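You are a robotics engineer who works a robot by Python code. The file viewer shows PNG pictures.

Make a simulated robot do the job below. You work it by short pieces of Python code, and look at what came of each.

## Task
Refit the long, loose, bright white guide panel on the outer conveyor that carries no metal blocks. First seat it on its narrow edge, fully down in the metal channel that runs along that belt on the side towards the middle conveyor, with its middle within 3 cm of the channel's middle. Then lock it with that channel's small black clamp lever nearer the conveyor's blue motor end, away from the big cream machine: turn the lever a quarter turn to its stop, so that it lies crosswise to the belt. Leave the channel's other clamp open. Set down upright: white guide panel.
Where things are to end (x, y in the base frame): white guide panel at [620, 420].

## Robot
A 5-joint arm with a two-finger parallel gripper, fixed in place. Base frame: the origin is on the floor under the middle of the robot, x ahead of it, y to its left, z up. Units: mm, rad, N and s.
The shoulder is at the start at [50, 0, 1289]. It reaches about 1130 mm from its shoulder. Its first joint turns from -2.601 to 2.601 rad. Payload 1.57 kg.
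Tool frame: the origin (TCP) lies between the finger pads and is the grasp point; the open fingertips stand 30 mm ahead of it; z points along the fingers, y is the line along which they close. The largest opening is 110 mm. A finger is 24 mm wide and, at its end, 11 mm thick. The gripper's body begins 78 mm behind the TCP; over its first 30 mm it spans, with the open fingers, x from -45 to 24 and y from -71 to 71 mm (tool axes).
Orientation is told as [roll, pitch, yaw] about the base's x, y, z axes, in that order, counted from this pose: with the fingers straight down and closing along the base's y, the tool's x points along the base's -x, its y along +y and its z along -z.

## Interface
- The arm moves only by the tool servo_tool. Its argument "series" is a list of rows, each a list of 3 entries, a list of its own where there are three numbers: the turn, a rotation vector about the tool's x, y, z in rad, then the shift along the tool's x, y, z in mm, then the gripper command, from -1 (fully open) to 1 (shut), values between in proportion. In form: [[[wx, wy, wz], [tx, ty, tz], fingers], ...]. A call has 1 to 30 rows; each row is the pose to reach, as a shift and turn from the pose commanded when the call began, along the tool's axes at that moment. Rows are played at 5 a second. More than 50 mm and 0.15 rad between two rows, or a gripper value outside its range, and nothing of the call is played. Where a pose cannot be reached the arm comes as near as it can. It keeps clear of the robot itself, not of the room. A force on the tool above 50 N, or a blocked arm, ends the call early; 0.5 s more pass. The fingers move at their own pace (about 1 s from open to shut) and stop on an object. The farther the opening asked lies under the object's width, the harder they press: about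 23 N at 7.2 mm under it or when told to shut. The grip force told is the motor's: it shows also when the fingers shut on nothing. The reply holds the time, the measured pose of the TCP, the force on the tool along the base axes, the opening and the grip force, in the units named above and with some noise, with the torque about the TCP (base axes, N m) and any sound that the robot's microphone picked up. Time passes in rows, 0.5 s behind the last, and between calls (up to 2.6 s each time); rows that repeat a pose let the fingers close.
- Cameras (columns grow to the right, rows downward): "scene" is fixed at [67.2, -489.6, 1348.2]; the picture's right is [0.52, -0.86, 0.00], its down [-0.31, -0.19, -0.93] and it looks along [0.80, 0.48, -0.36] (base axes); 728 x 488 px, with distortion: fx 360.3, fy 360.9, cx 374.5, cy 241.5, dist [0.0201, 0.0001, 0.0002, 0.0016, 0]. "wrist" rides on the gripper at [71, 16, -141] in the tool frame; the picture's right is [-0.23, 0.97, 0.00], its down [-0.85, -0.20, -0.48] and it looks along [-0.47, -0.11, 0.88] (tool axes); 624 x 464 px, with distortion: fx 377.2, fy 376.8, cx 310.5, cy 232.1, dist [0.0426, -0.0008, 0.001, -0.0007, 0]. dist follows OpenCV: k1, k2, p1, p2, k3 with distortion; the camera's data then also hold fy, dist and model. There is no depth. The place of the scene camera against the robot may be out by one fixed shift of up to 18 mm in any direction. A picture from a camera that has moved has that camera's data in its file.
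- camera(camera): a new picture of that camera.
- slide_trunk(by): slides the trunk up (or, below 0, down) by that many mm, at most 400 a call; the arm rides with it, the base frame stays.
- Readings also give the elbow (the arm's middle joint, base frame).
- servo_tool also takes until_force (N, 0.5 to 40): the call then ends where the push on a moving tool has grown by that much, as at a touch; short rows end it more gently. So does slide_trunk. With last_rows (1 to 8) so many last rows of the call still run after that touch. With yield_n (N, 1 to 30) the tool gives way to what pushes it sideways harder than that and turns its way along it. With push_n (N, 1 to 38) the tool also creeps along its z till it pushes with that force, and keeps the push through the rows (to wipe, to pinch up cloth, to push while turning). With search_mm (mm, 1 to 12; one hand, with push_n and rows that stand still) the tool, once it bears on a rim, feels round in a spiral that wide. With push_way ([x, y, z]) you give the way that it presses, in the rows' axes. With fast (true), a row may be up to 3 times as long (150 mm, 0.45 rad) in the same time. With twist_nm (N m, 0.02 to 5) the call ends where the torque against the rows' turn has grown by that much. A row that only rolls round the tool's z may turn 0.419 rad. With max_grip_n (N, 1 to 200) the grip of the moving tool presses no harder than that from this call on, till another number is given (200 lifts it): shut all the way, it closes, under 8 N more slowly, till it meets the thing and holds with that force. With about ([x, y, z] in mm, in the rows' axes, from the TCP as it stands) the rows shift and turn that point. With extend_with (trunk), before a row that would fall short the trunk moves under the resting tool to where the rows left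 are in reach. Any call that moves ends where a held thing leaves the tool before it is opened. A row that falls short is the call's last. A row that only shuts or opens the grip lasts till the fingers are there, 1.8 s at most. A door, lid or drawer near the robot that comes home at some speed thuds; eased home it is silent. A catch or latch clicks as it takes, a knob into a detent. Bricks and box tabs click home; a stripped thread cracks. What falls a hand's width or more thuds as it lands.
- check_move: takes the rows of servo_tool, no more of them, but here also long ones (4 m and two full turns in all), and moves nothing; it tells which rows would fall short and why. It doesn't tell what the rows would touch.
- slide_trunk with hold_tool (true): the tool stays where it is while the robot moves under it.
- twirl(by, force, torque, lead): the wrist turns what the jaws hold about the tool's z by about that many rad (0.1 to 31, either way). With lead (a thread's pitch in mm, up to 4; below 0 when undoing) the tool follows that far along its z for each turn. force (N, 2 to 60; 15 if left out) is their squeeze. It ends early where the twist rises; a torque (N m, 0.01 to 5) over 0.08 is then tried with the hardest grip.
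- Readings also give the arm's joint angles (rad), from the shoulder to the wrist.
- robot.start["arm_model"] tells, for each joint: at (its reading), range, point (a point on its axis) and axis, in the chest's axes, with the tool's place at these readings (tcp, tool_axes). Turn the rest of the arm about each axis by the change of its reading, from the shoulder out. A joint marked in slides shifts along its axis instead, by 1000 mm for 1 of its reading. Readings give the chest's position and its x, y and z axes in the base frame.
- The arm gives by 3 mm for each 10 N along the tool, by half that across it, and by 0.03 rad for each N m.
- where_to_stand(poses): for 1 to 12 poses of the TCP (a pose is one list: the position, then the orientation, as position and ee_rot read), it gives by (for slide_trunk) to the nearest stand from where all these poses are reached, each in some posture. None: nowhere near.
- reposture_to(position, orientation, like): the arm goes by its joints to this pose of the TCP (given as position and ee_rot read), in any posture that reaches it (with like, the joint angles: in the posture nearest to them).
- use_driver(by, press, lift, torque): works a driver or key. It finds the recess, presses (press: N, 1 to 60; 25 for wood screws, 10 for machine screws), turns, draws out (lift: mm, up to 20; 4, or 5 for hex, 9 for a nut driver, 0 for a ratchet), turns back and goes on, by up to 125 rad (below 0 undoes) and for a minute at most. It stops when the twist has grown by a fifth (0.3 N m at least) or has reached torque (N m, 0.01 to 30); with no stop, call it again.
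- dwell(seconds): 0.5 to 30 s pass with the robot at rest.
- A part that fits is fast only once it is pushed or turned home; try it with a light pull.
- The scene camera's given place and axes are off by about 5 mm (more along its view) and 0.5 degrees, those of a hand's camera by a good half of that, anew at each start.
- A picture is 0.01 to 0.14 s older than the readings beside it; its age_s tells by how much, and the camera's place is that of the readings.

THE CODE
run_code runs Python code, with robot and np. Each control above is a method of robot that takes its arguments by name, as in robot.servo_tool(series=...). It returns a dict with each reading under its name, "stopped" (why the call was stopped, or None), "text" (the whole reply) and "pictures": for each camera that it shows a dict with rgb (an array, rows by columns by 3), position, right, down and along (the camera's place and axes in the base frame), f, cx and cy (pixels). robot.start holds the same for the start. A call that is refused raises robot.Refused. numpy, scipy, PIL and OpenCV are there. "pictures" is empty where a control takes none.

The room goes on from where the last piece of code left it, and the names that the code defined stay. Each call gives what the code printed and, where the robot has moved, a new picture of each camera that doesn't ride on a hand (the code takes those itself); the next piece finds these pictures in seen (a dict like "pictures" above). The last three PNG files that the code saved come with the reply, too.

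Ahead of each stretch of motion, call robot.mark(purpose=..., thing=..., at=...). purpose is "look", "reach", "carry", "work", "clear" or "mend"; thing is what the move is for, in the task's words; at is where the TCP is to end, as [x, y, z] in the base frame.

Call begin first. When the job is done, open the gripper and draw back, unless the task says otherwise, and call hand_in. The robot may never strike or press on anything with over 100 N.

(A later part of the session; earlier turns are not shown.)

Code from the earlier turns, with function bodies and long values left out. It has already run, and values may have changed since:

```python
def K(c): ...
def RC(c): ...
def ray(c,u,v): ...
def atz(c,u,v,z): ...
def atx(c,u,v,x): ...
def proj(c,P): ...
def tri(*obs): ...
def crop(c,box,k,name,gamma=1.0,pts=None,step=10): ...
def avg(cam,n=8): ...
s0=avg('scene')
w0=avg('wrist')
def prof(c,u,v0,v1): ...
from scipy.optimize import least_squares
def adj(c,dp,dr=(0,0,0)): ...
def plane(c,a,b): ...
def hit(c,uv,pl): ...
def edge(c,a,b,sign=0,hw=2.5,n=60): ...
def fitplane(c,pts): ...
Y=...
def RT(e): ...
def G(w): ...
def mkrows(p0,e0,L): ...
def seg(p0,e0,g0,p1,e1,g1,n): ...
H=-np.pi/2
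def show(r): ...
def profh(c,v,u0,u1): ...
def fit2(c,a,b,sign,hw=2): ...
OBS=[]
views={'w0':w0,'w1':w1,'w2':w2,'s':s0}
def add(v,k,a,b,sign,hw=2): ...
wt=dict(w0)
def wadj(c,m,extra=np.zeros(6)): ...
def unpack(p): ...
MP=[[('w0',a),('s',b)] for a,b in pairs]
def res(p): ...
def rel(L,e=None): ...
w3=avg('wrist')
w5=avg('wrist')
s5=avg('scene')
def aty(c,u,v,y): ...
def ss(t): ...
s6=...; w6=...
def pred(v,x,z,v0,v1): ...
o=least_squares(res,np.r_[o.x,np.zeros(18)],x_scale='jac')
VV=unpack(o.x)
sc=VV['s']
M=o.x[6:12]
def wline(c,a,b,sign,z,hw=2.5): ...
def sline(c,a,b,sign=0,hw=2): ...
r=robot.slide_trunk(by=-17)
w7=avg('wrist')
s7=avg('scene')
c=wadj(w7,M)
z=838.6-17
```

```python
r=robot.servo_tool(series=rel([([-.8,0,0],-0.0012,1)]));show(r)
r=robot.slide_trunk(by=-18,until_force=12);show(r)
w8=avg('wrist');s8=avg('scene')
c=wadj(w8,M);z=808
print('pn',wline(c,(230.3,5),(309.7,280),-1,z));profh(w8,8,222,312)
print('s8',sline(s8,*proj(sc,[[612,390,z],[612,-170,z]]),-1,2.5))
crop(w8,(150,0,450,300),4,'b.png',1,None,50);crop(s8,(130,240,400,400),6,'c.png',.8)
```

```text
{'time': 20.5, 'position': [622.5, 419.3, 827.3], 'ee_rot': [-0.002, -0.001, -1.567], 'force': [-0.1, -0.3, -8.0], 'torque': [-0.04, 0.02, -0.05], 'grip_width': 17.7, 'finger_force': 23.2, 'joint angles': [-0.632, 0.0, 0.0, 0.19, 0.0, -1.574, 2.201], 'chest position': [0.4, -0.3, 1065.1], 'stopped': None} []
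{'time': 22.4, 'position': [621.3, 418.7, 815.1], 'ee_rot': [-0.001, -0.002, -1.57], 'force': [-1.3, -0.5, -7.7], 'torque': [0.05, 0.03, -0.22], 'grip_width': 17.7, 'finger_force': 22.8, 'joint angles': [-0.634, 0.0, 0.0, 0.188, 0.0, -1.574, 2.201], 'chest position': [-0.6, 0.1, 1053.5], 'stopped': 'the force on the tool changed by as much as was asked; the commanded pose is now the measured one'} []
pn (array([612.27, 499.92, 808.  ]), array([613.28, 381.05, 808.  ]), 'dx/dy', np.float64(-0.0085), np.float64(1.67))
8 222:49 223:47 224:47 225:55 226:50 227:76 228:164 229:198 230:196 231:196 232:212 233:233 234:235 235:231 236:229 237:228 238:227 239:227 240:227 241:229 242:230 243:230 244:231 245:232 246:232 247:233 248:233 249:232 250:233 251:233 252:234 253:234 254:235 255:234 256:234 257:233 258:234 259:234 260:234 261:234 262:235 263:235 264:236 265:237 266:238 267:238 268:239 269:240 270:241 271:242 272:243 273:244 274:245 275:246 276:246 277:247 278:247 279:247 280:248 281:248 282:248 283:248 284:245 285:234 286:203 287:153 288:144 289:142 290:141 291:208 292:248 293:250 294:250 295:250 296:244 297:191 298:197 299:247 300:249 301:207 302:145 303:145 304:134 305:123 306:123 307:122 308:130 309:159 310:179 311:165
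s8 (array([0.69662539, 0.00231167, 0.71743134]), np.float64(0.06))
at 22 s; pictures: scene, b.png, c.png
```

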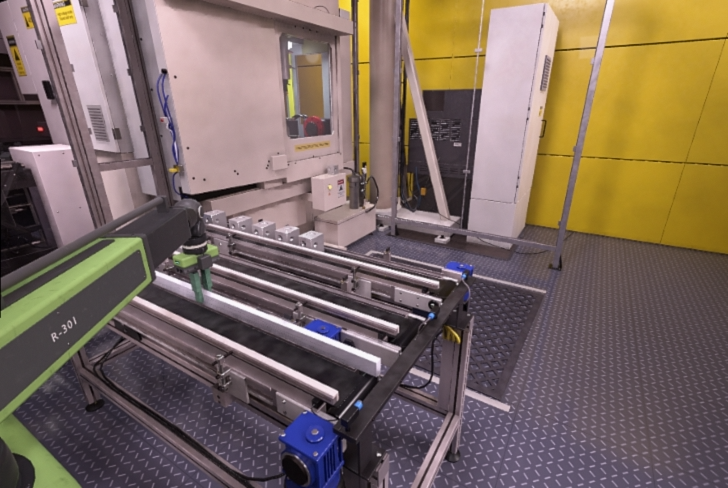

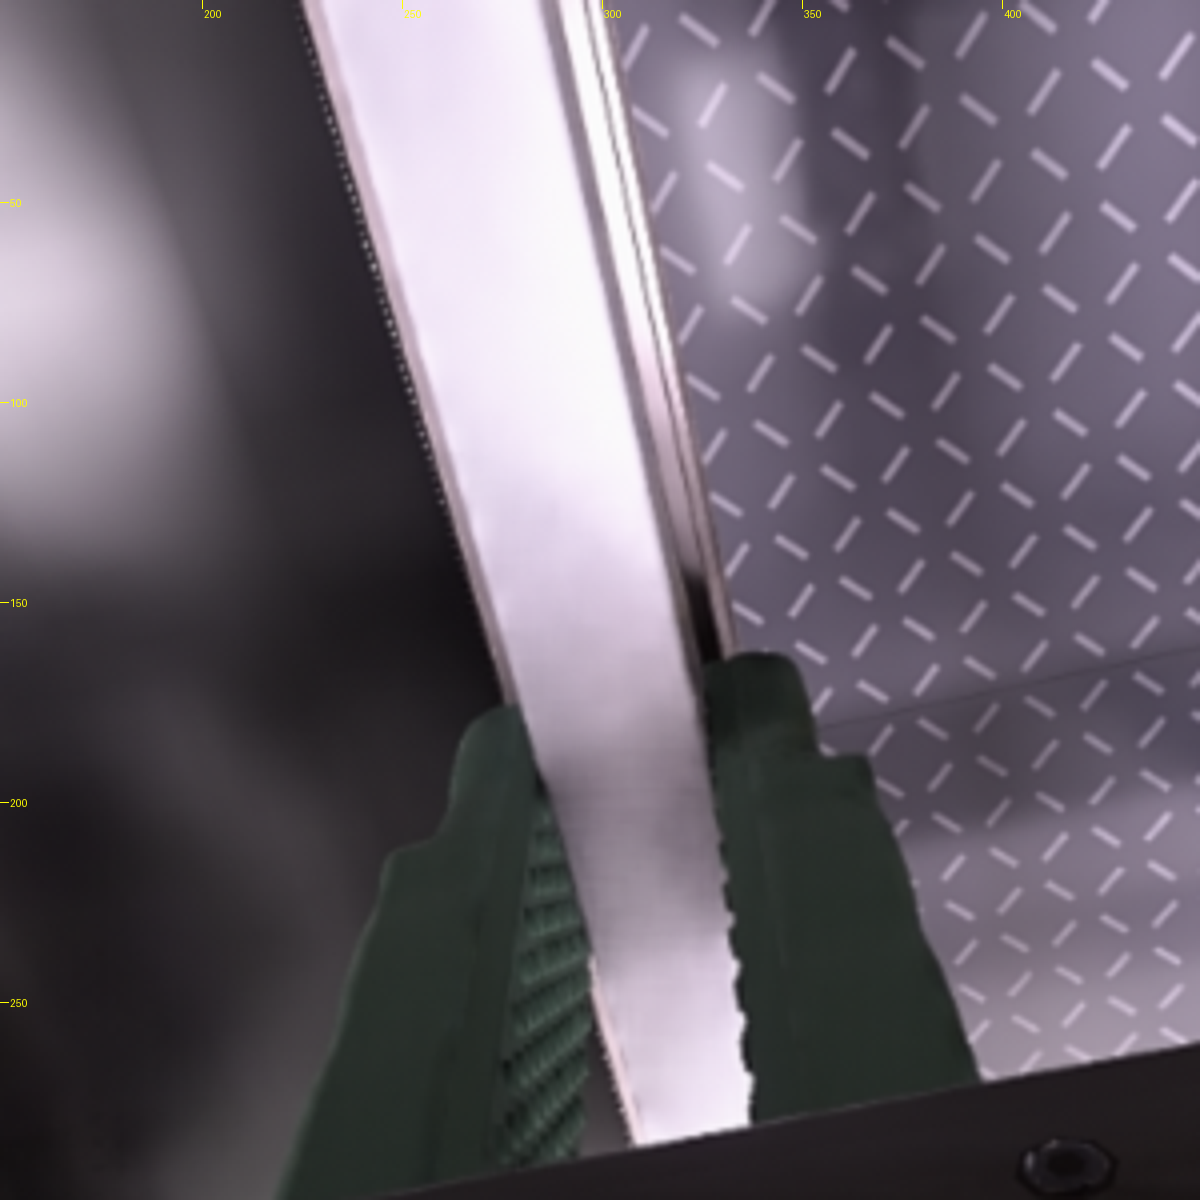

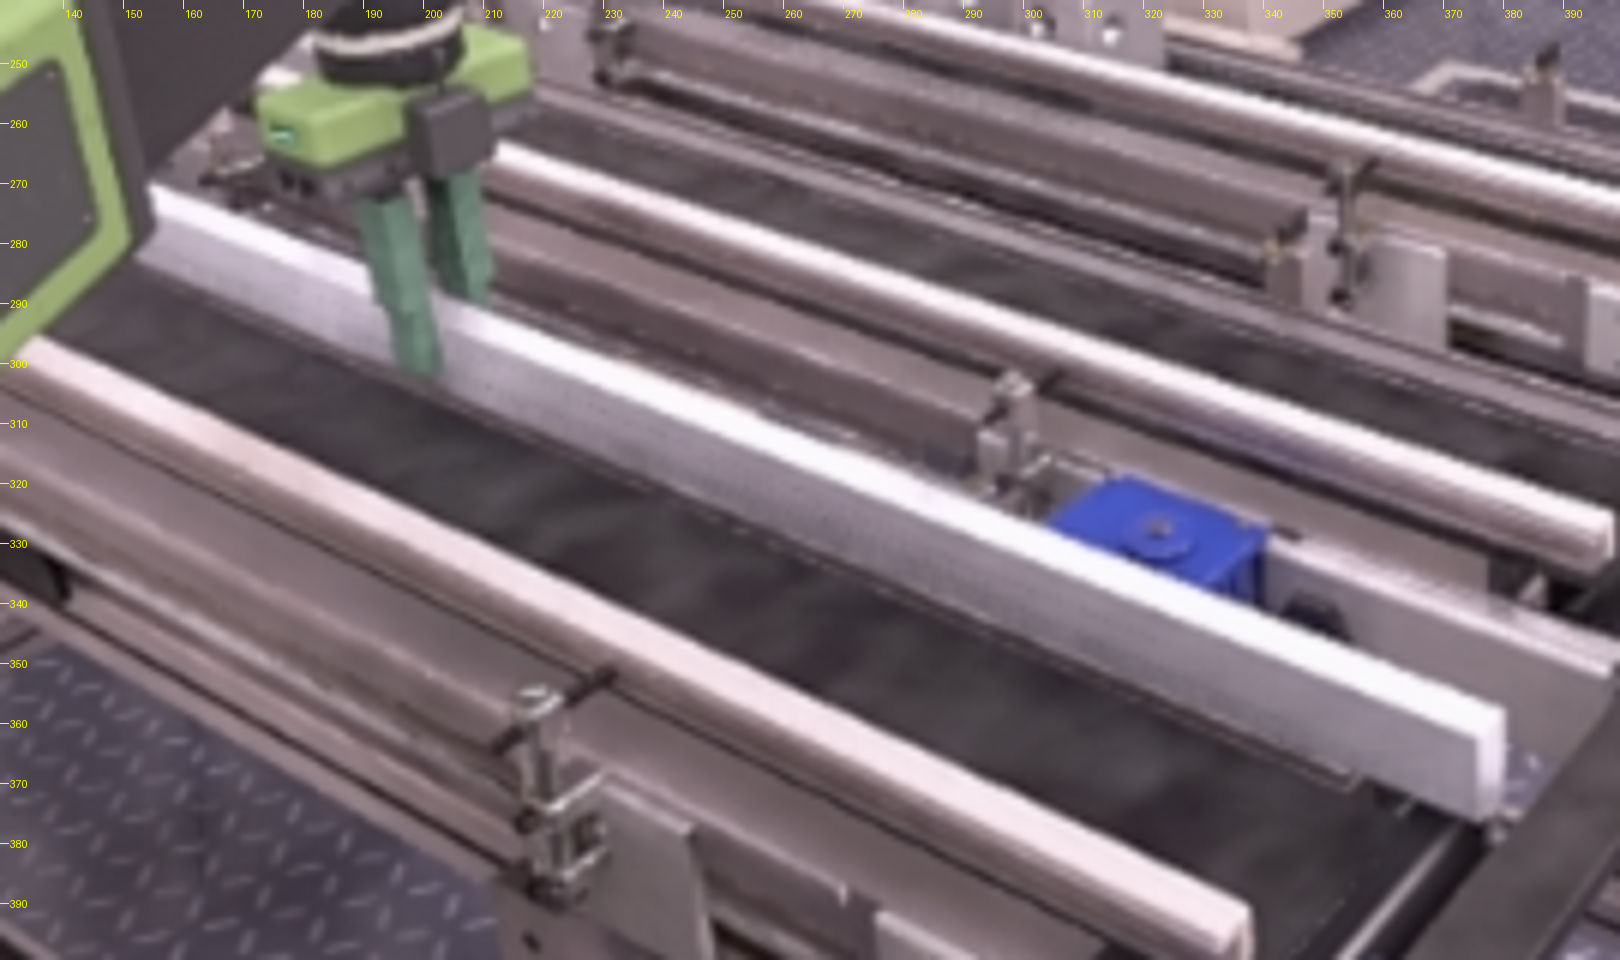

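```python
s8=avg('scene',16)
crop(s0,(265,295,320,345),18,'a.png',.8,None,5);crop(s8,(265,295,320,345),18,'b.png',.8,None,5);crop(w0,(30,240,110,295),14,'c.png',.8,None,5)
```

```text
at 22 s; pictures: a.png, b.png, c.png
```

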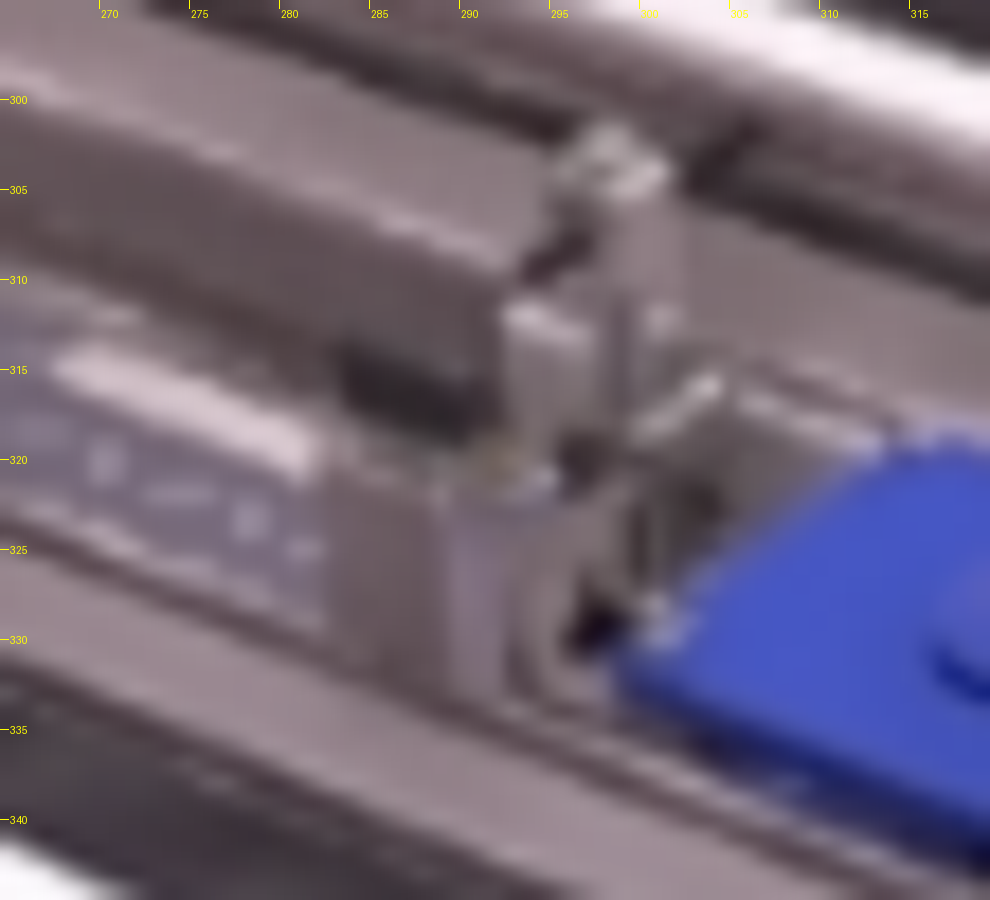

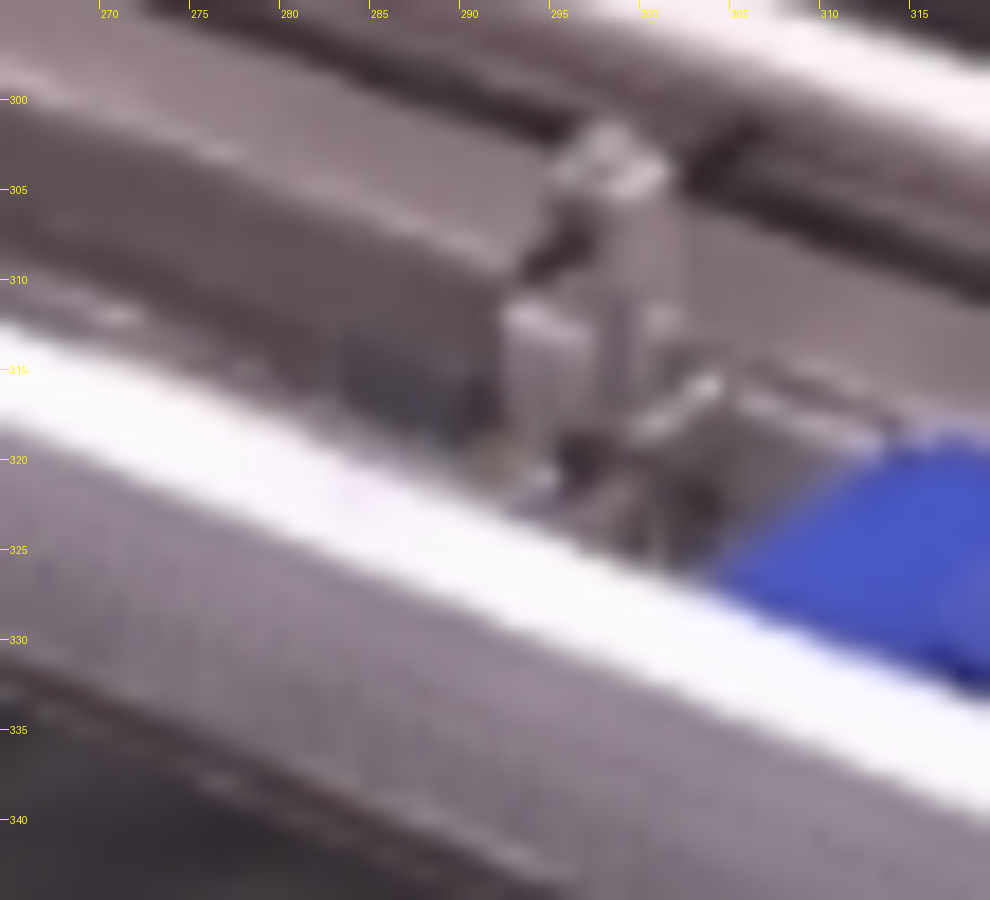

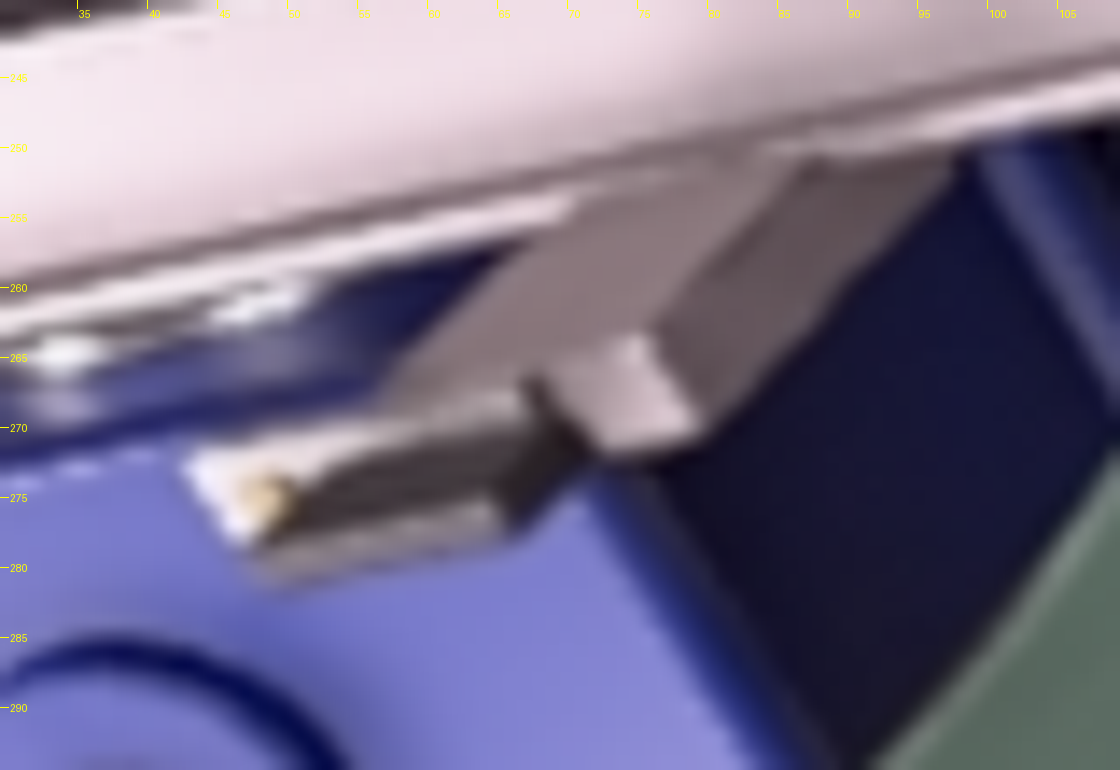

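```python
robot.mark(purpose='work',thing='white guide panel',at=[621,419,813])
r=robot.slide_trunk(by=-4);show(r)
s9=avg('scene');w9=avg('wrist',4)
n,sd=sline(s9,*proj(sc,[[612,390,808],[612,-170,808]]),-1,2.5);print(n)
for y in(-170,420,1000): print(y,'top z',sc['position'][2]-(n[0]*(612.5-sc['position'][0])+n[1]*(y-sc['position'][1]))/n[2])
n0,_=sline(s0,*Y['pn'])
for y in(-170,420,1000): print(y,'orig top z',sc['position'][2]-(n0[0]*(527.9-sc['position'][0])+n0[1]*(y-sc['position'][1]))/n0[2])
```

```text
{'time': 23.0, 'position': [622.4, 419.3, 813.8], 'ee_rot': [0.001, 0.002, -1.569], 'force': [2.1, 1.3, 5.6], 'torque': [0.03, 0.04, -0.15], 'grip_width': 17.8, 'finger_force': 22.5, 'joint angles': [-0.632, 0.0, 0.0, 0.188, 0.002, -1.569, 2.201], 'chest position': [-0.5, -0.9, 1049.7], 'stopped': None} []
[0.69909689 0.00089467 0.71502639]
-170 top z 809.1096625816325
420 top z 808.3714267478185
1000 top z 807.6457033857643
-170 orig top z 808.4743089274313
420 orig top z 807.9343230888248
1000 orig top z 807.4034895525675
at 23 s; pictures: scene
```

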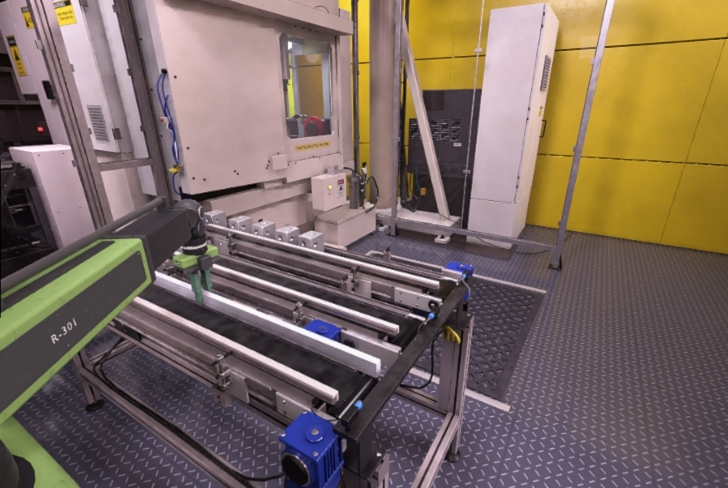

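```python
robot.mark(purpose='clear',thing='white guide panel',at=[621,419,880])
r=robot.servo_tool(series=rel([([0,0,0],0,G(34))]));show(r)
r=robot.slide_trunk(by=68);show(r)
w10=avg('wrist');s10=avg('scene')
robot.mark(purpose='reach',thing='black clamp lever',at=[638,97,880])
n=11;d=np.array([638-621.3,97-419,0]);sm=lambda t:t*t*(3-2*t)
r=robot.servo_tool(series=rel([(d*sm(i/n),0,G(34)) for i in range(1,n+1)]));show(r)
w11=avg('wrist');s11=avg('scene')
crop(w10,(150,0,450,300),4,'a.png',1,None,50);crop(w11,(210,70,420,260),6,'b.png',.9);crop(s11,(200,220,400,400),6,'c.png',.8)
```

```text
{'time': 24.1, 'position': [621.8, 421.0, 811.2], 'ee_rot': [-0.001, 0.0, -1.569], 'force': [-0.6, 0.0, 0.0], 'torque': [-0.02, -0.01, -0.01], 'grip_width': 33.8, 'finger_force': 0.0, 'joint angles': [-0.634, 0.0, 0.0, 0.19, 0.002, -1.573, 2.203], 'chest position': [-0.1, -0.8, 1049.3], 'stopped': None} ['mean force: [-0.04, -0.01, -2.36]']
{'time': 25.4, 'position': [623.0, 418.5, 879.3], 'ee_rot': [-0.001, 0.0, -1.569], 'force': [0.3, -0.2, -0.5], 'torque': [0.04, 0.01, 0.0], 'grip_width': 33.8, 'finger_force': 0.2, 'joint angles': [-0.632, 0.0, 0.0, 0.19, 0.0, -1.573, 2.201], 'chest position': [-0.0, -0.3, 1118.0], 'stopped': None} []
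{'time': 28.2, 'position': [639.6, 99.8, 880.0], 'ee_rot': [-0.001, 0.0, -1.569], 'force': [-0.7, -0.6, -0.6], 'torque': [0.0, -0.01, -0.01], 'grip_width': 33.8, 'finger_force': 0.0, 'joint angles': [-0.168, 0.0, 0.0, 0.079, 0.002, -1.573, 1.737], 'chest position': [-0.0, -0.4, 1118.4], 'stopped': None} []
at 28 s; pictures: scene, a.png, b.png, c.png
```

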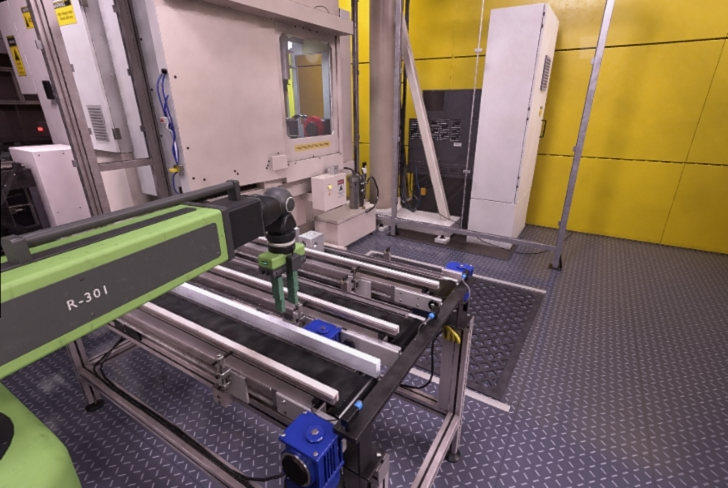

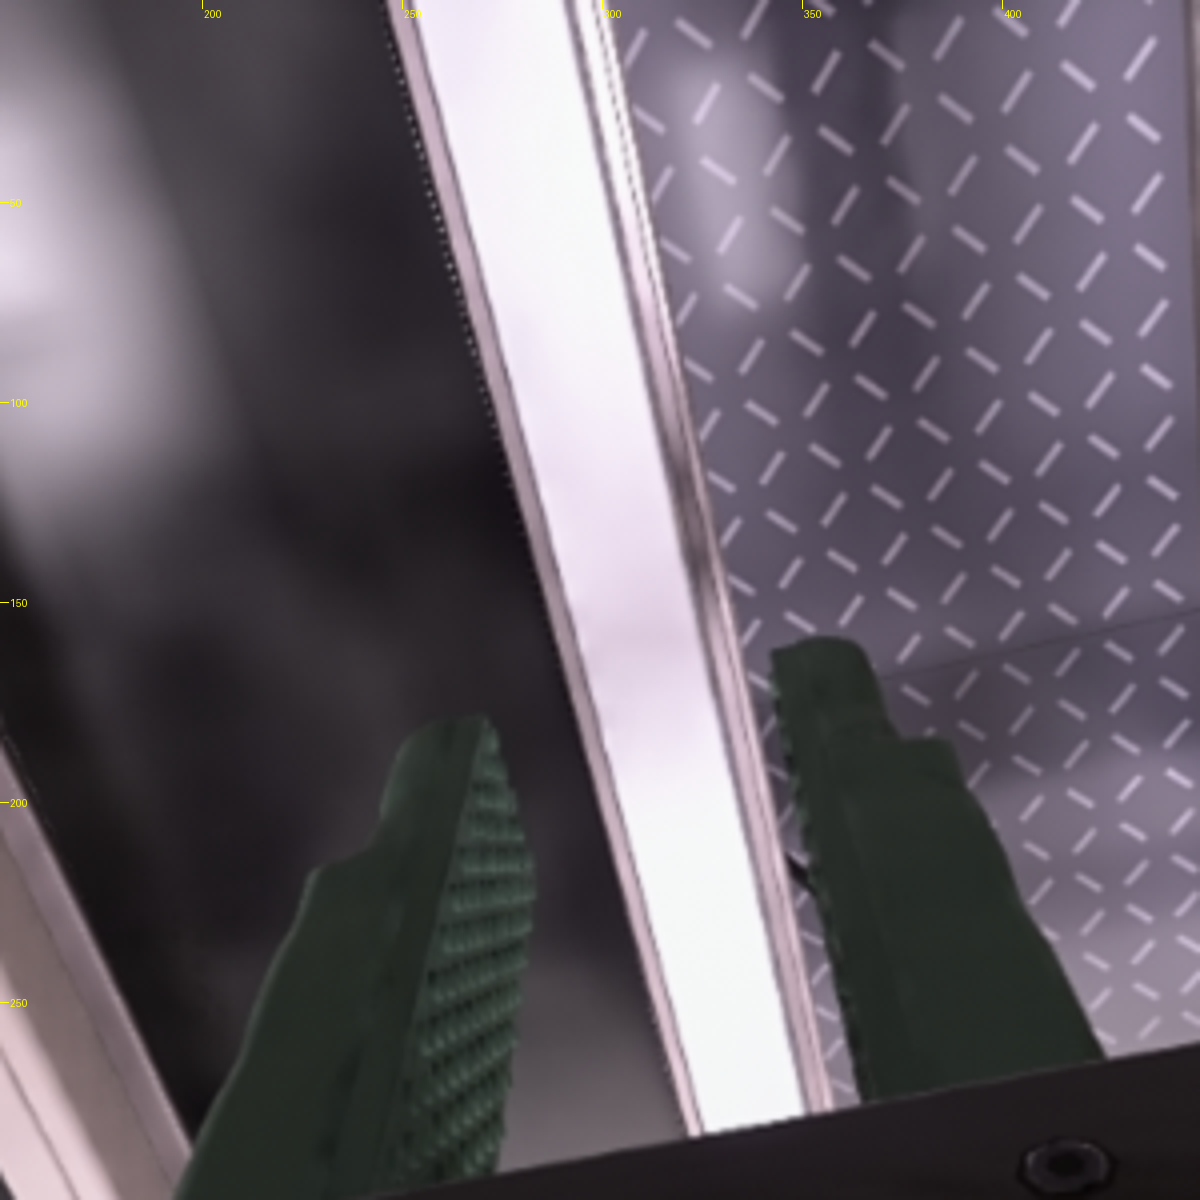

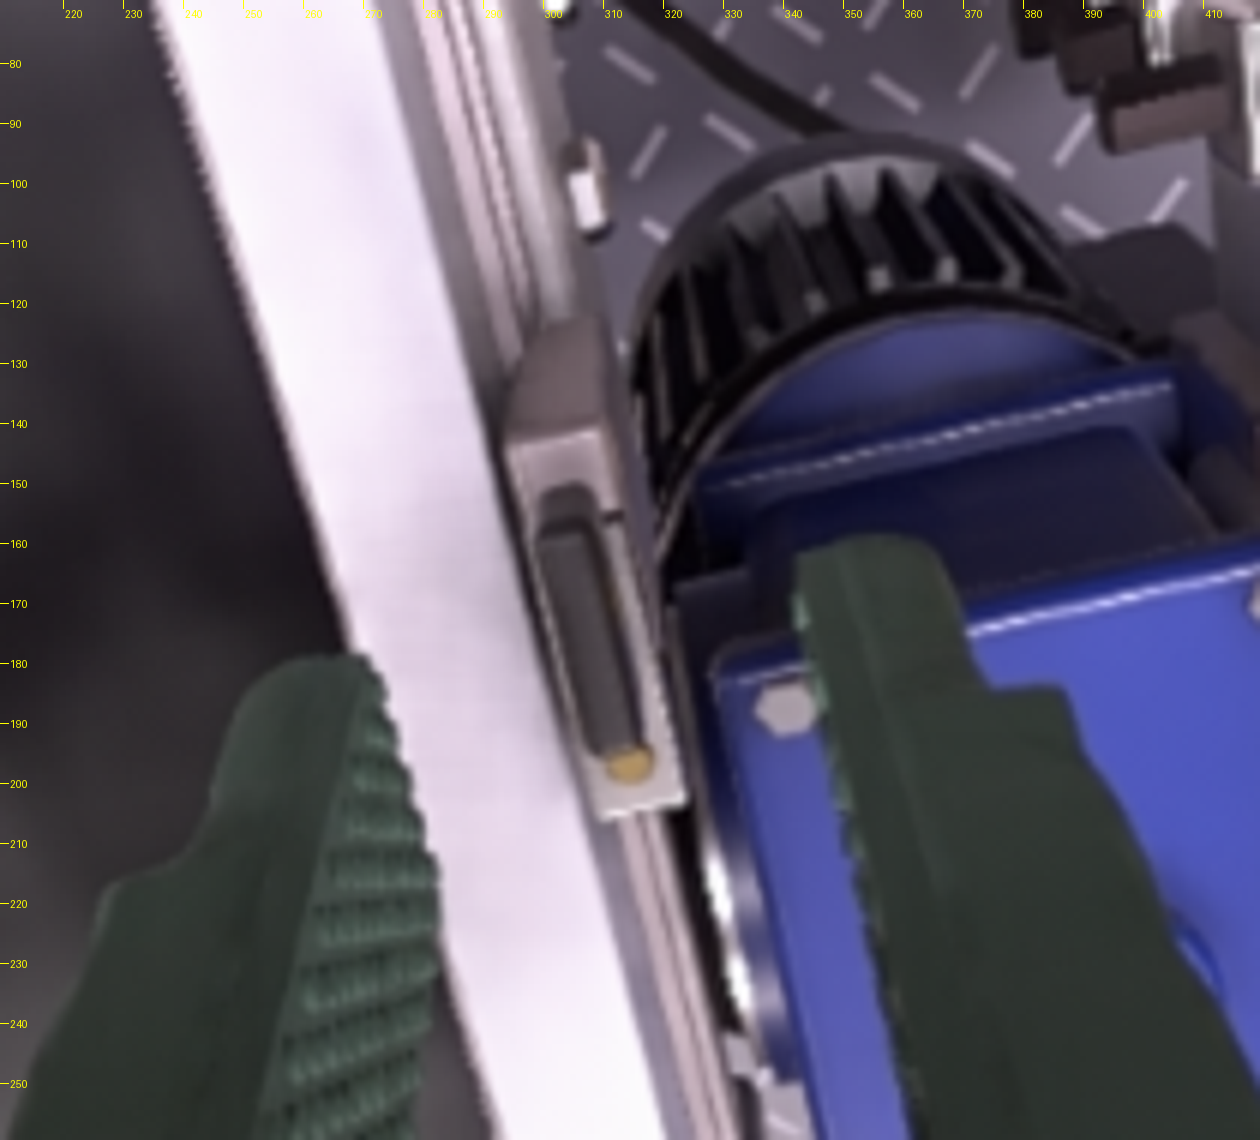

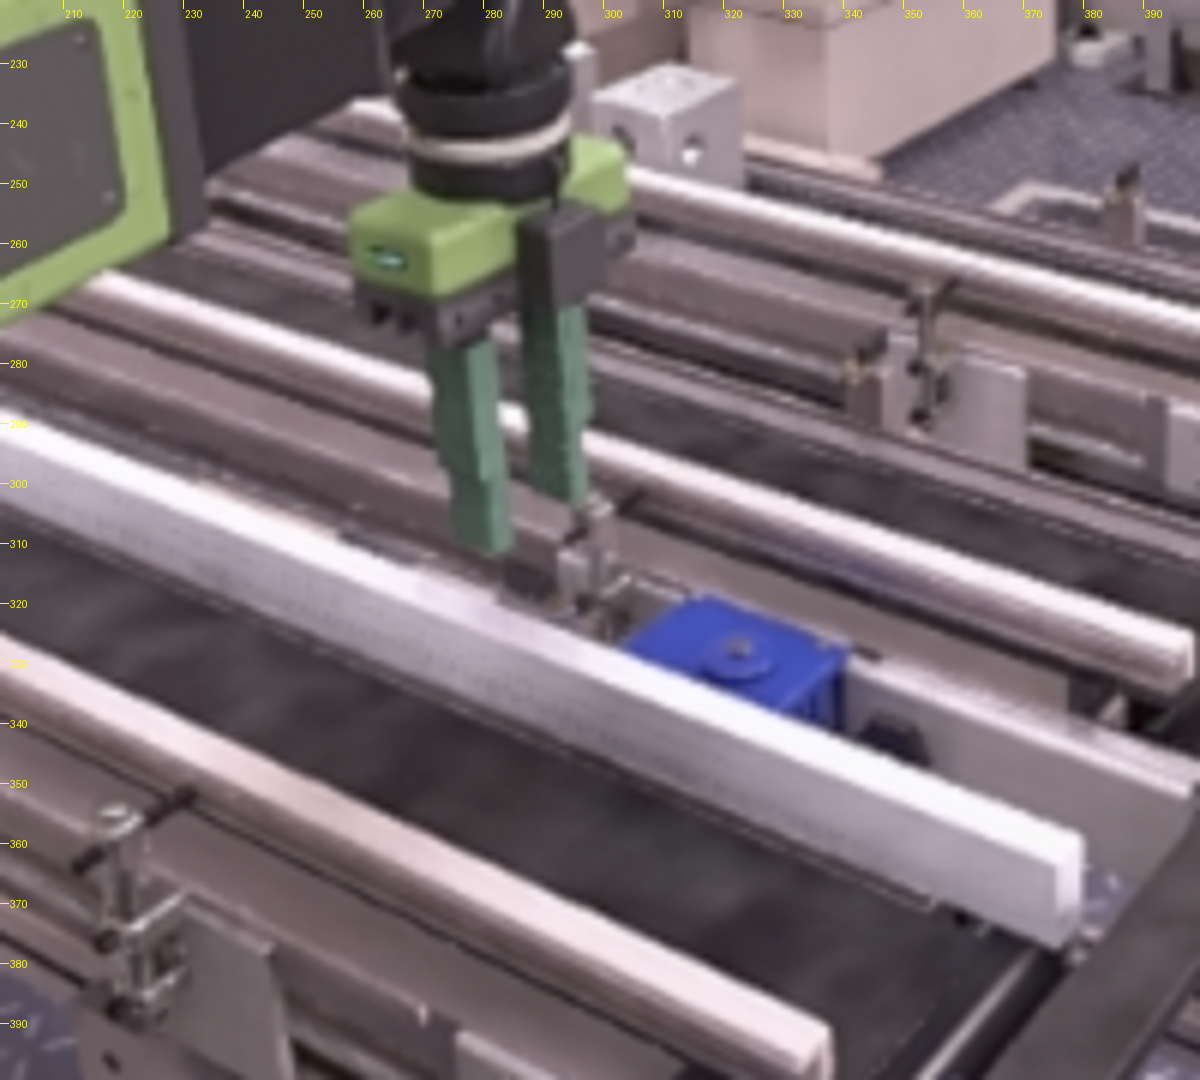

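```python
w11=avg('wrist',16)
c=wadj(w11,M);a=VV['w0']
print('brass',tri((a,48,275),(sc,292,319.7),(c,314.3,197)))
print('post top +y,near',tri((a,75,263.3),(c,293.8,143.2)))
print('post top +y,far',tri((a,79.8,270.3),(c,309.5,140.7)))
print('plate tip near',tri((a,42.3,272),(c,309,206.3)))
print('plate tip far',tri((a,46,278.5),(c,323.7,203.3)))
print('fin top +y',tri((a,65,276),(c,303.5,157.5),(sc,283.7,313.8)))
print('fin top -y',tri((a,47.7,280),(c,312,195)))
print('motor bolt',tri((c,340.5,187.5),(sc,301,329.5)))
for n,cc,uv in[('post -y edge w0',a,(56,268)),('w0',a,(69,254.5)),('post +y',a,(86,250.5)),('s -y',sc,(289.3,327)),('s +y',sc,(282.3,326)),('plate +y',a,(66,267.3))]: print(n,atx(cc,*uv,632.5).round(1))
for n,uv,z in[('plate +y end',(312,156.3),812),('panel far edge',(288,150),808),('panel far edge',(302,200),808),('panel near',(261.5,150),808),('fin l',(299,159),824),('fin r',(308,157),824)]: print(n,atz(c,*uv,z).round(1))
crop(w11,(275,115,345,220),12,'a.png',.8,None,5)
crop(s0,(330,235,400,300),16,'b.png',.8,None,5)
crop(s0,(125,228,220,285),14,'c.png',.8,None,5)
```

```text
brass (array([637.43284467,  82.27654504, 815.42942692]), [array([-1. ,  0.1]), array([-0.1,  0.1]), array([ 0.8, -1.4])])
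post top +y,near (array([632.62900434, 114.73924299, 808.02243896]), [array([-1. , -0.3]), array([ 1. , -1.6])])
post top +y,far (array([642.40309603, 114.85165789, 808.53702677]), [array([-1.7, -0.5]), array([ 1.7, -2.8])])
plate tip near (array([632.76376158,  76.2161696 , 813.28006468]), [array([-1.2, -0.1]), array([ 0.8, -1.6])])
plate tip far (array([641.90144858,  76.38449322, 814.19590663]), [array([-0.9, -0.1]), array([ 0.7, -1.3])])
fin top +y (array([637.76330123, 109.62184191, 824.32821456]), [array([-0.6, -0.8]), array([ 1.5, -0.7]), array([-0. , -0.2])])
fin top -y (array([637.61675992,  88.95040671, 826.84532672]), [array([-1.4, -0.2]), array([ 1.1, -2. ])])
motor bolt (array([653.16019959,  69.75320442, 781.24693466]), [array([0.4, 0.2]), array([-0.1,  0. ])])
post -y edge w0 [632.5  94.1 811.6]
w0 [632.5  91.8 780.7]
post +y [632.5 113.9 779.3]
s -y [632.5  88.9 794.6]
s +y [632.5 113.7 788.8]
plate +y [632.5 109.1 815.3]
plate +y end [640.7 105.3 812. ]
panel far edge [627.6 110.8 808. ]
panel far edge [628.2  78.1 808. ]
panel near [612.5 114.2 808. ]
fin l [634.2 109.  824. ]
fin r [639.3 109.1 824. ]
at 28 s; pictures: a.png, b.png, c.png
```

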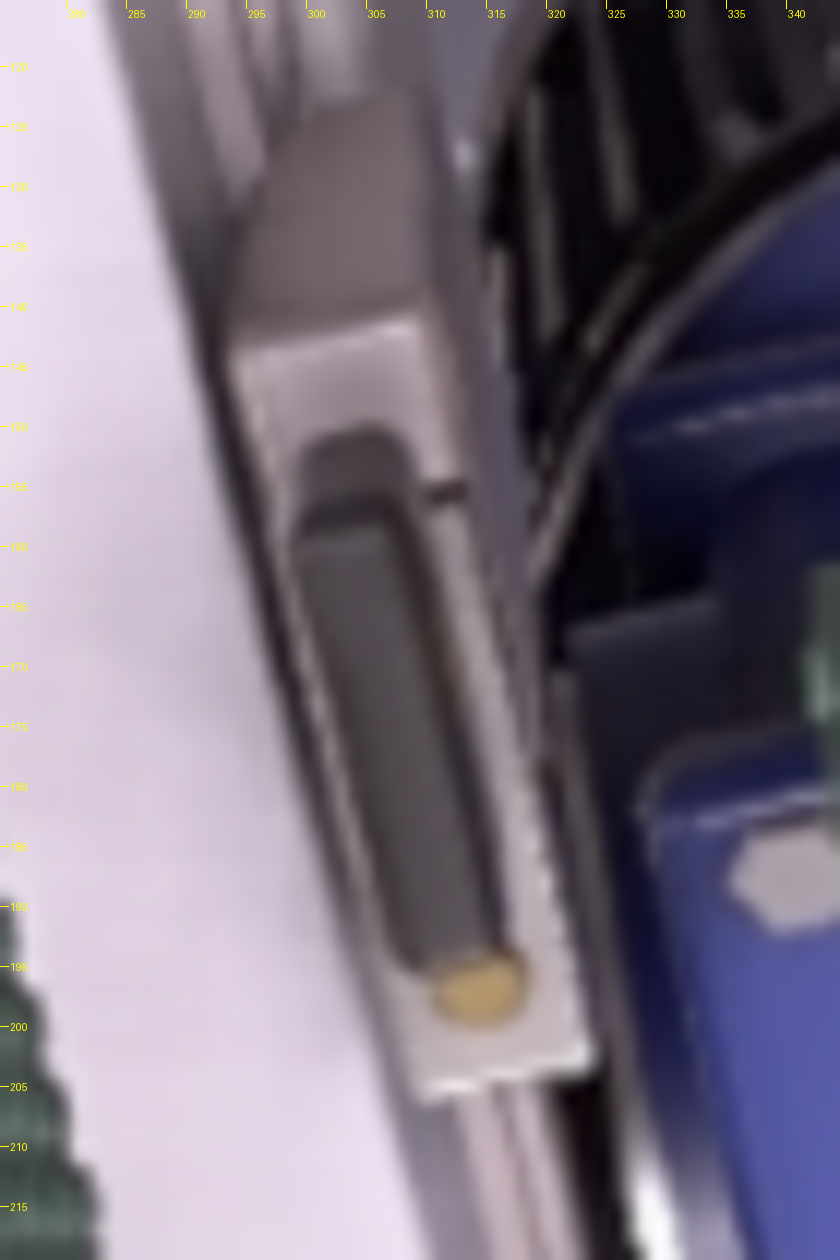

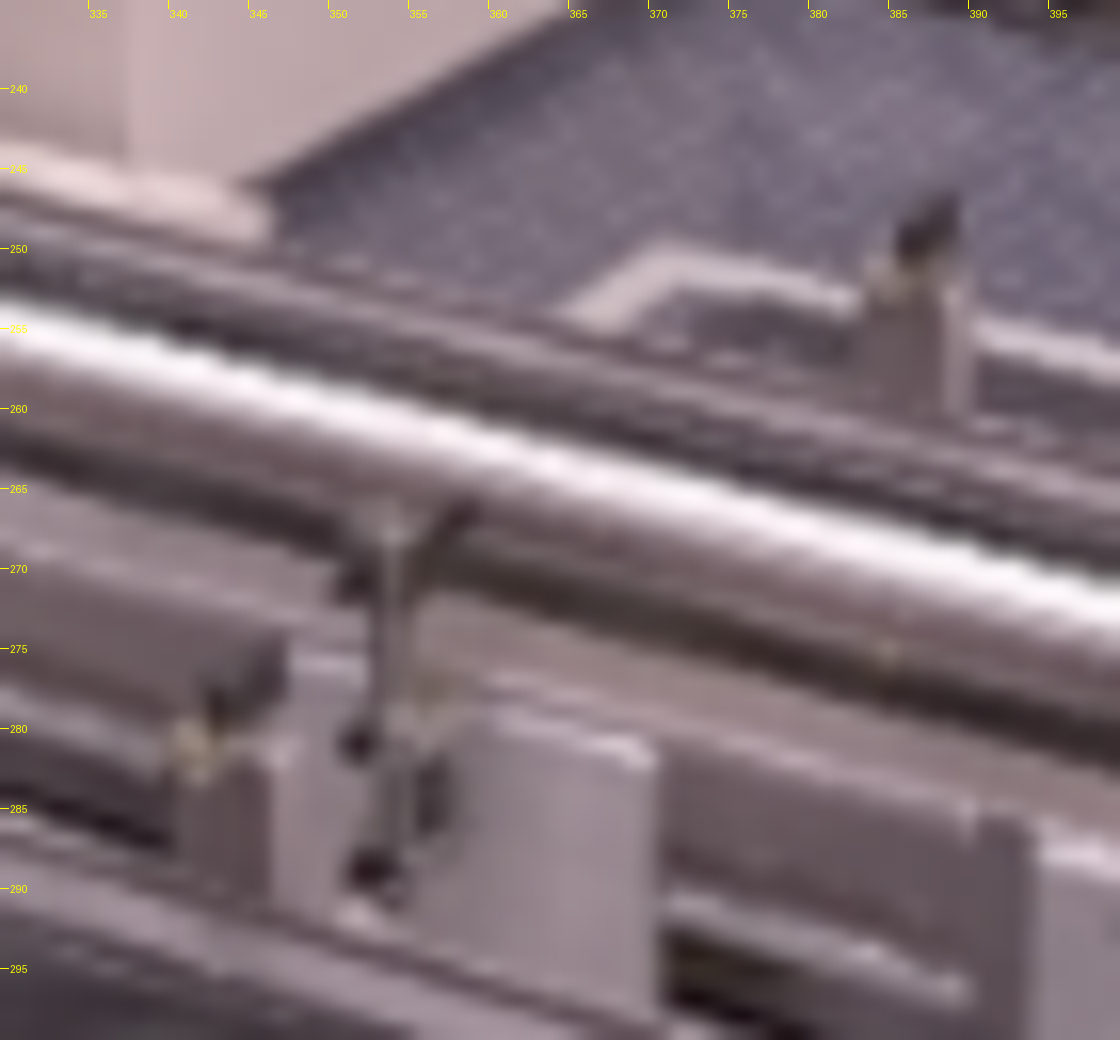

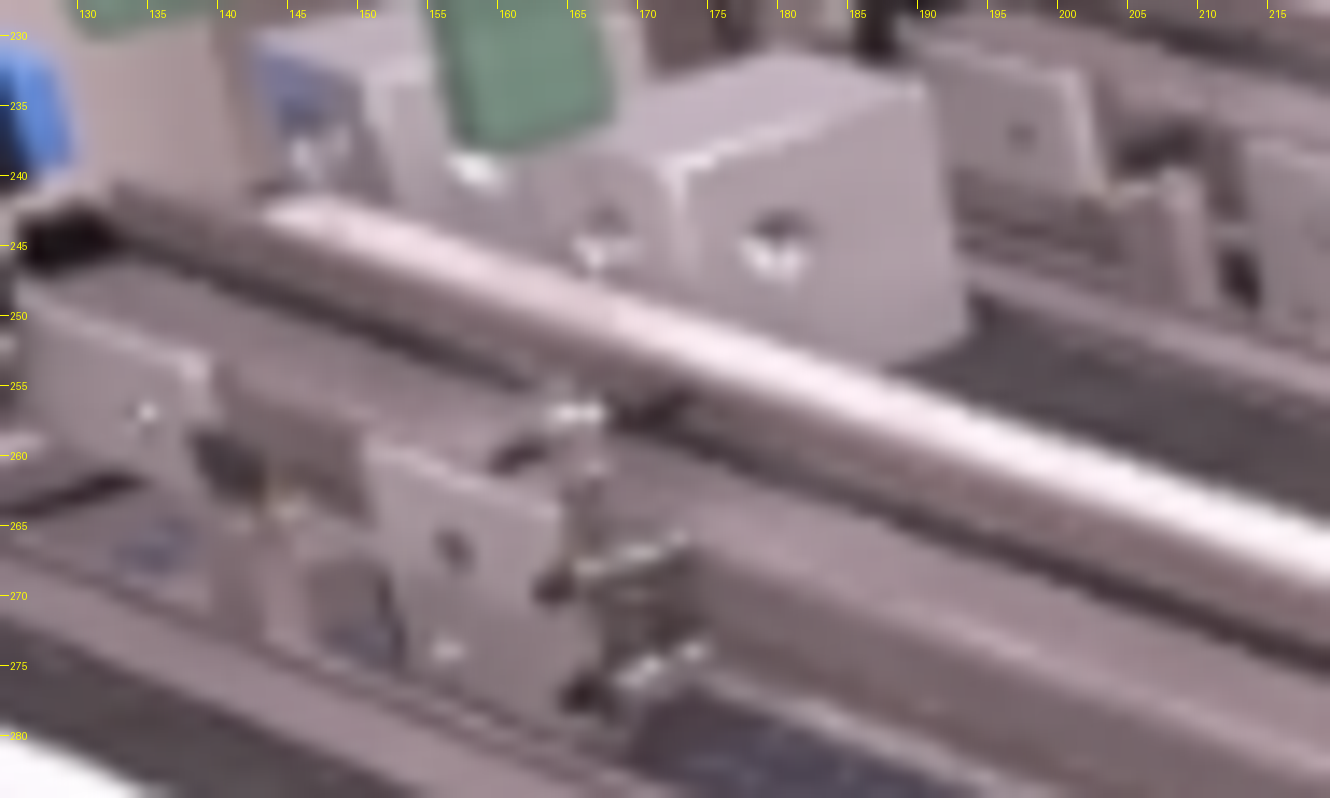

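```python
tc=w11['position']-RT([0,0,H+.002])@np.array([71,16,-141]);print('tcp by camera',tc)
dd=np.array([637.0,102.0,0])-np.array([tc[0],tc[1],0]);print(dd)
n=12;L=[(dd,np.pi*0.9995*sm(i/n),G(34-12*sm(i/n))) for i in range(1,n+1)]
rows=rel(L);ck=robot.check_move(series=rows)['text'];print(ck)
if 'would fall' not in ck:
    robot.mark(purpose='reach',thing='black clamp lever',at=[637.5,102.5,845])
    r=robot.servo_tool(series=rows);show(r)
    w12=avg('wrist',12);s12=avg('scene')
    crop(w12,(250,110,390,240),9,'b.png',.9,None,5)
```

```text
tcp by camera [639.84203191 100.66814202 880.9       ]
[-2.84203191  1.33185798  0.        ]
every row is in reach
{'time': 31.1, 'position': [636.0, 99.6, 880.7], 'ee_rot': [0.005, -0.002, 1.572], 'force': [-0.3, -0.2, -0.2], 'torque': [0.03, 0.02, 0.0], 'grip_width': 21.7, 'finger_force': 0.0, 'joint angles': [-0.166, 0.0, 0.0, 0.075, 0.005, -1.574, -1.407], 'chest position': [-0.0, -0.4, 1118.4], 'stopped': None} []
at 31 s; pictures: scene, b.png
```

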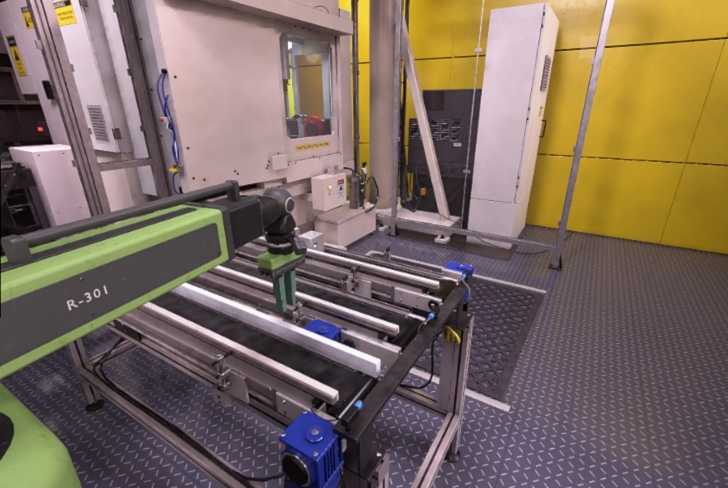

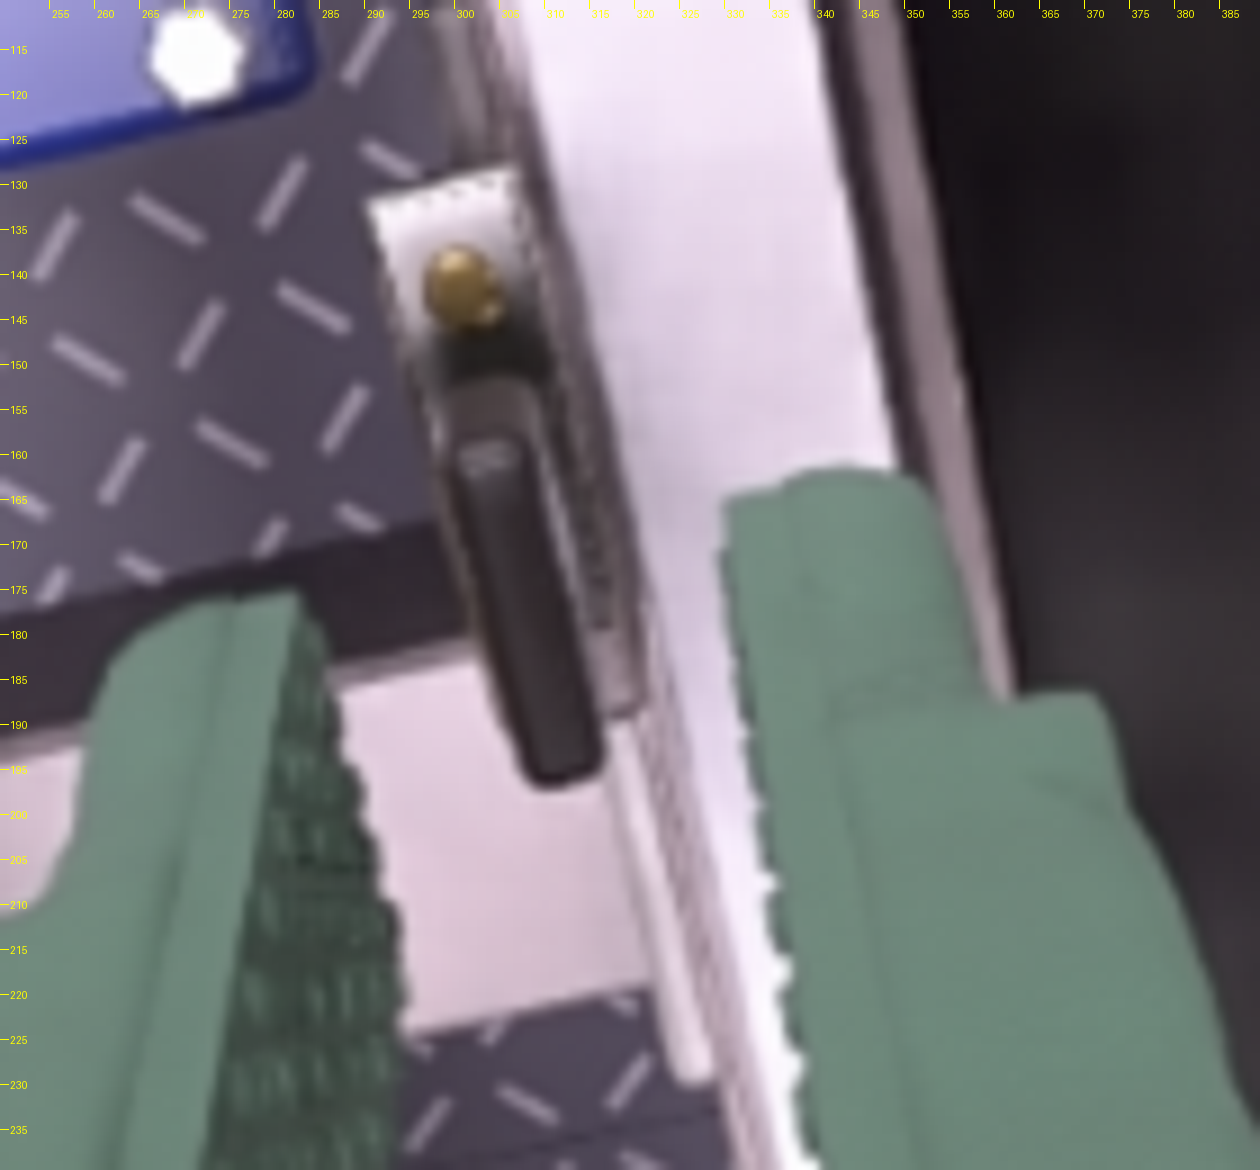

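```python
views.update(w11=w11,w12=w12)
PT={'brass':[('w0',(48,275)),('s',(292,319.7)),('w11',(314.3,197)),('w12',(301,141.5))],
'tipn':[('w0',(42.3,272)),('w11',(309,206.5)),('w12',(306.8,127.8))],
'tipf':[('w0',(46,278.5)),('w11',(324,203.3)),('w12',(290,131.8))],
'postn':[('w0',(75,263.3)),('w11',(293.5,143.2)),('w12',(321,189))],
'fin+':[('w0',(65,276)),('w11',(303.3,157)),('w12',(312.3,197))],
'fin-':[('w0',(47.7,280)),('w11',(312,195)),('w12',(303.7,158.5))]}
MP=MP[1:4]+list(PT.values())
o=least_squares(res,np.r_[o.x,np.zeros(12)],x_scale='jac');print(o.x[:25].round(4),o.x[-12:].round(4),np.abs(o.fun).max())
VV=unpack(o.x);sc=VV['s'];M=o.x[6:12]
wtt=wadj(wt,M)
def totool(c,P): return RC(wtt).T@(RC(c)@(P-c['position']))+wtt['position']
for k,m in PT.items():
    P,e=tri(*[(VV[v],*a) for v,a in m]);print(k,P.round(1),'tool',totool(VV['w12'],P).round(1),np.abs(e).max())
for n,cc,uv in[('post -y w0',VV['w0'],(56,267.5)),('w0',VV['w0'],(69,254.5)),('post +y',VV['w0'],(86,250.5)),('s -y',sc,(289.3,327)),('s +y',sc,(282.3,326)),('plate end',VV['w12'],(317,179.5))]: print(n,atx(cc,*uv,632.3).round(1))
```

```text
[ 10.9793  -1.0714 -16.8474  -0.0017   0.002   -0.0052  -0.6058   1.2666  -2.0567  -0.0045   0.0041  -0.0009   0.0002 527.7297 808.0706 545.8621 808.0903
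 606.8397 775.844  634.8064 775.8196 510.7305 796.6652  11.8502  29.2564] [ 0.0991  0.3717 -0.1101  0.0002 -0.0001 -0.     -0.0869 -0.3433 -0.1442 -0.0002  0.0001  0.0001] 1.654550632104382
brass [636.9  83.4 816.1] tool [16.5 -2.2 65.2] 0.2
tipn [632.2  77.3 814.2] tool [22.5  2.5 67.1] 0.2
tipf [641.6  77.3 814.7] tool [22.6 -6.9 66.5] 0.3
postn [632.1 116.3 809.7] tool [-16.4   2.5  71.7] 0.4
fin+ [637.  112.4 827.9] tool [-12.6  -2.3  53.5] 0.4
fin- [637.   89.9 827.4] tool [ 9.9 -2.3 53.9] 0.4
post -y w0 [632.3  92.  809.6]
w0 [632.3  90.6 780.1]
post +y [632.3 112.8 778.7]
s -y [632.3  90.4 794.7]
s +y [632.3 115.1 788.9]
plate end [632.3 102.6 828.7]
at 31 s; pictures: none, as the robot has not moved
```

```python
eP=np.array([0,0,np.pi/2])
robot.mark(purpose='reach',thing='black clamp lever',at=[637.5,103.5,846])
r=robot.servo_tool(series=rel([([1.0,1.7,0],0,G(22)),([2.0,3.4,0],0,G(22))],eP));show(r)
r=robot.slide_trunk(by=-34.5,until_force=6);show(r)
w13=avg('wrist',12)
crop(w13,(250,110,390,260),8,'b.png',.8,None,5)
```

```text
{'time': 31.9, 'position': [637.7, 102.5, 880.5], 'ee_rot': [0.005, -0.002, 1.572], 'force': [-0.4, 0.6, 0.4], 'torque': [0.01, 0.01, -0.01], 'grip_width': 21.7, 'finger_force': 0.1, 'joint angles': [-0.169, 0.0, 0.0, 0.079, 0.005, -1.574, -1.401], 'chest position': [-0.0, -0.4, 1118.4], 'stopped': None} []
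{'time': 34.7, 'position': [637.5, 101.7, 845.0], 'ee_rot': [0.004, -0.002, 1.572], 'force': [0.3, -0.1, -0.2], 'torque': [0.0, 0.0, -0.01], 'grip_width': 21.7, 'finger_force': 0.1, 'joint angles': [-0.169, 0.0, 0.0, 0.077, 0.005, -1.574, -1.401], 'chest position': [0.6, -0.4, 1083.8], 'stopped': None} []
at 35 s; pictures: scene, b.png
```

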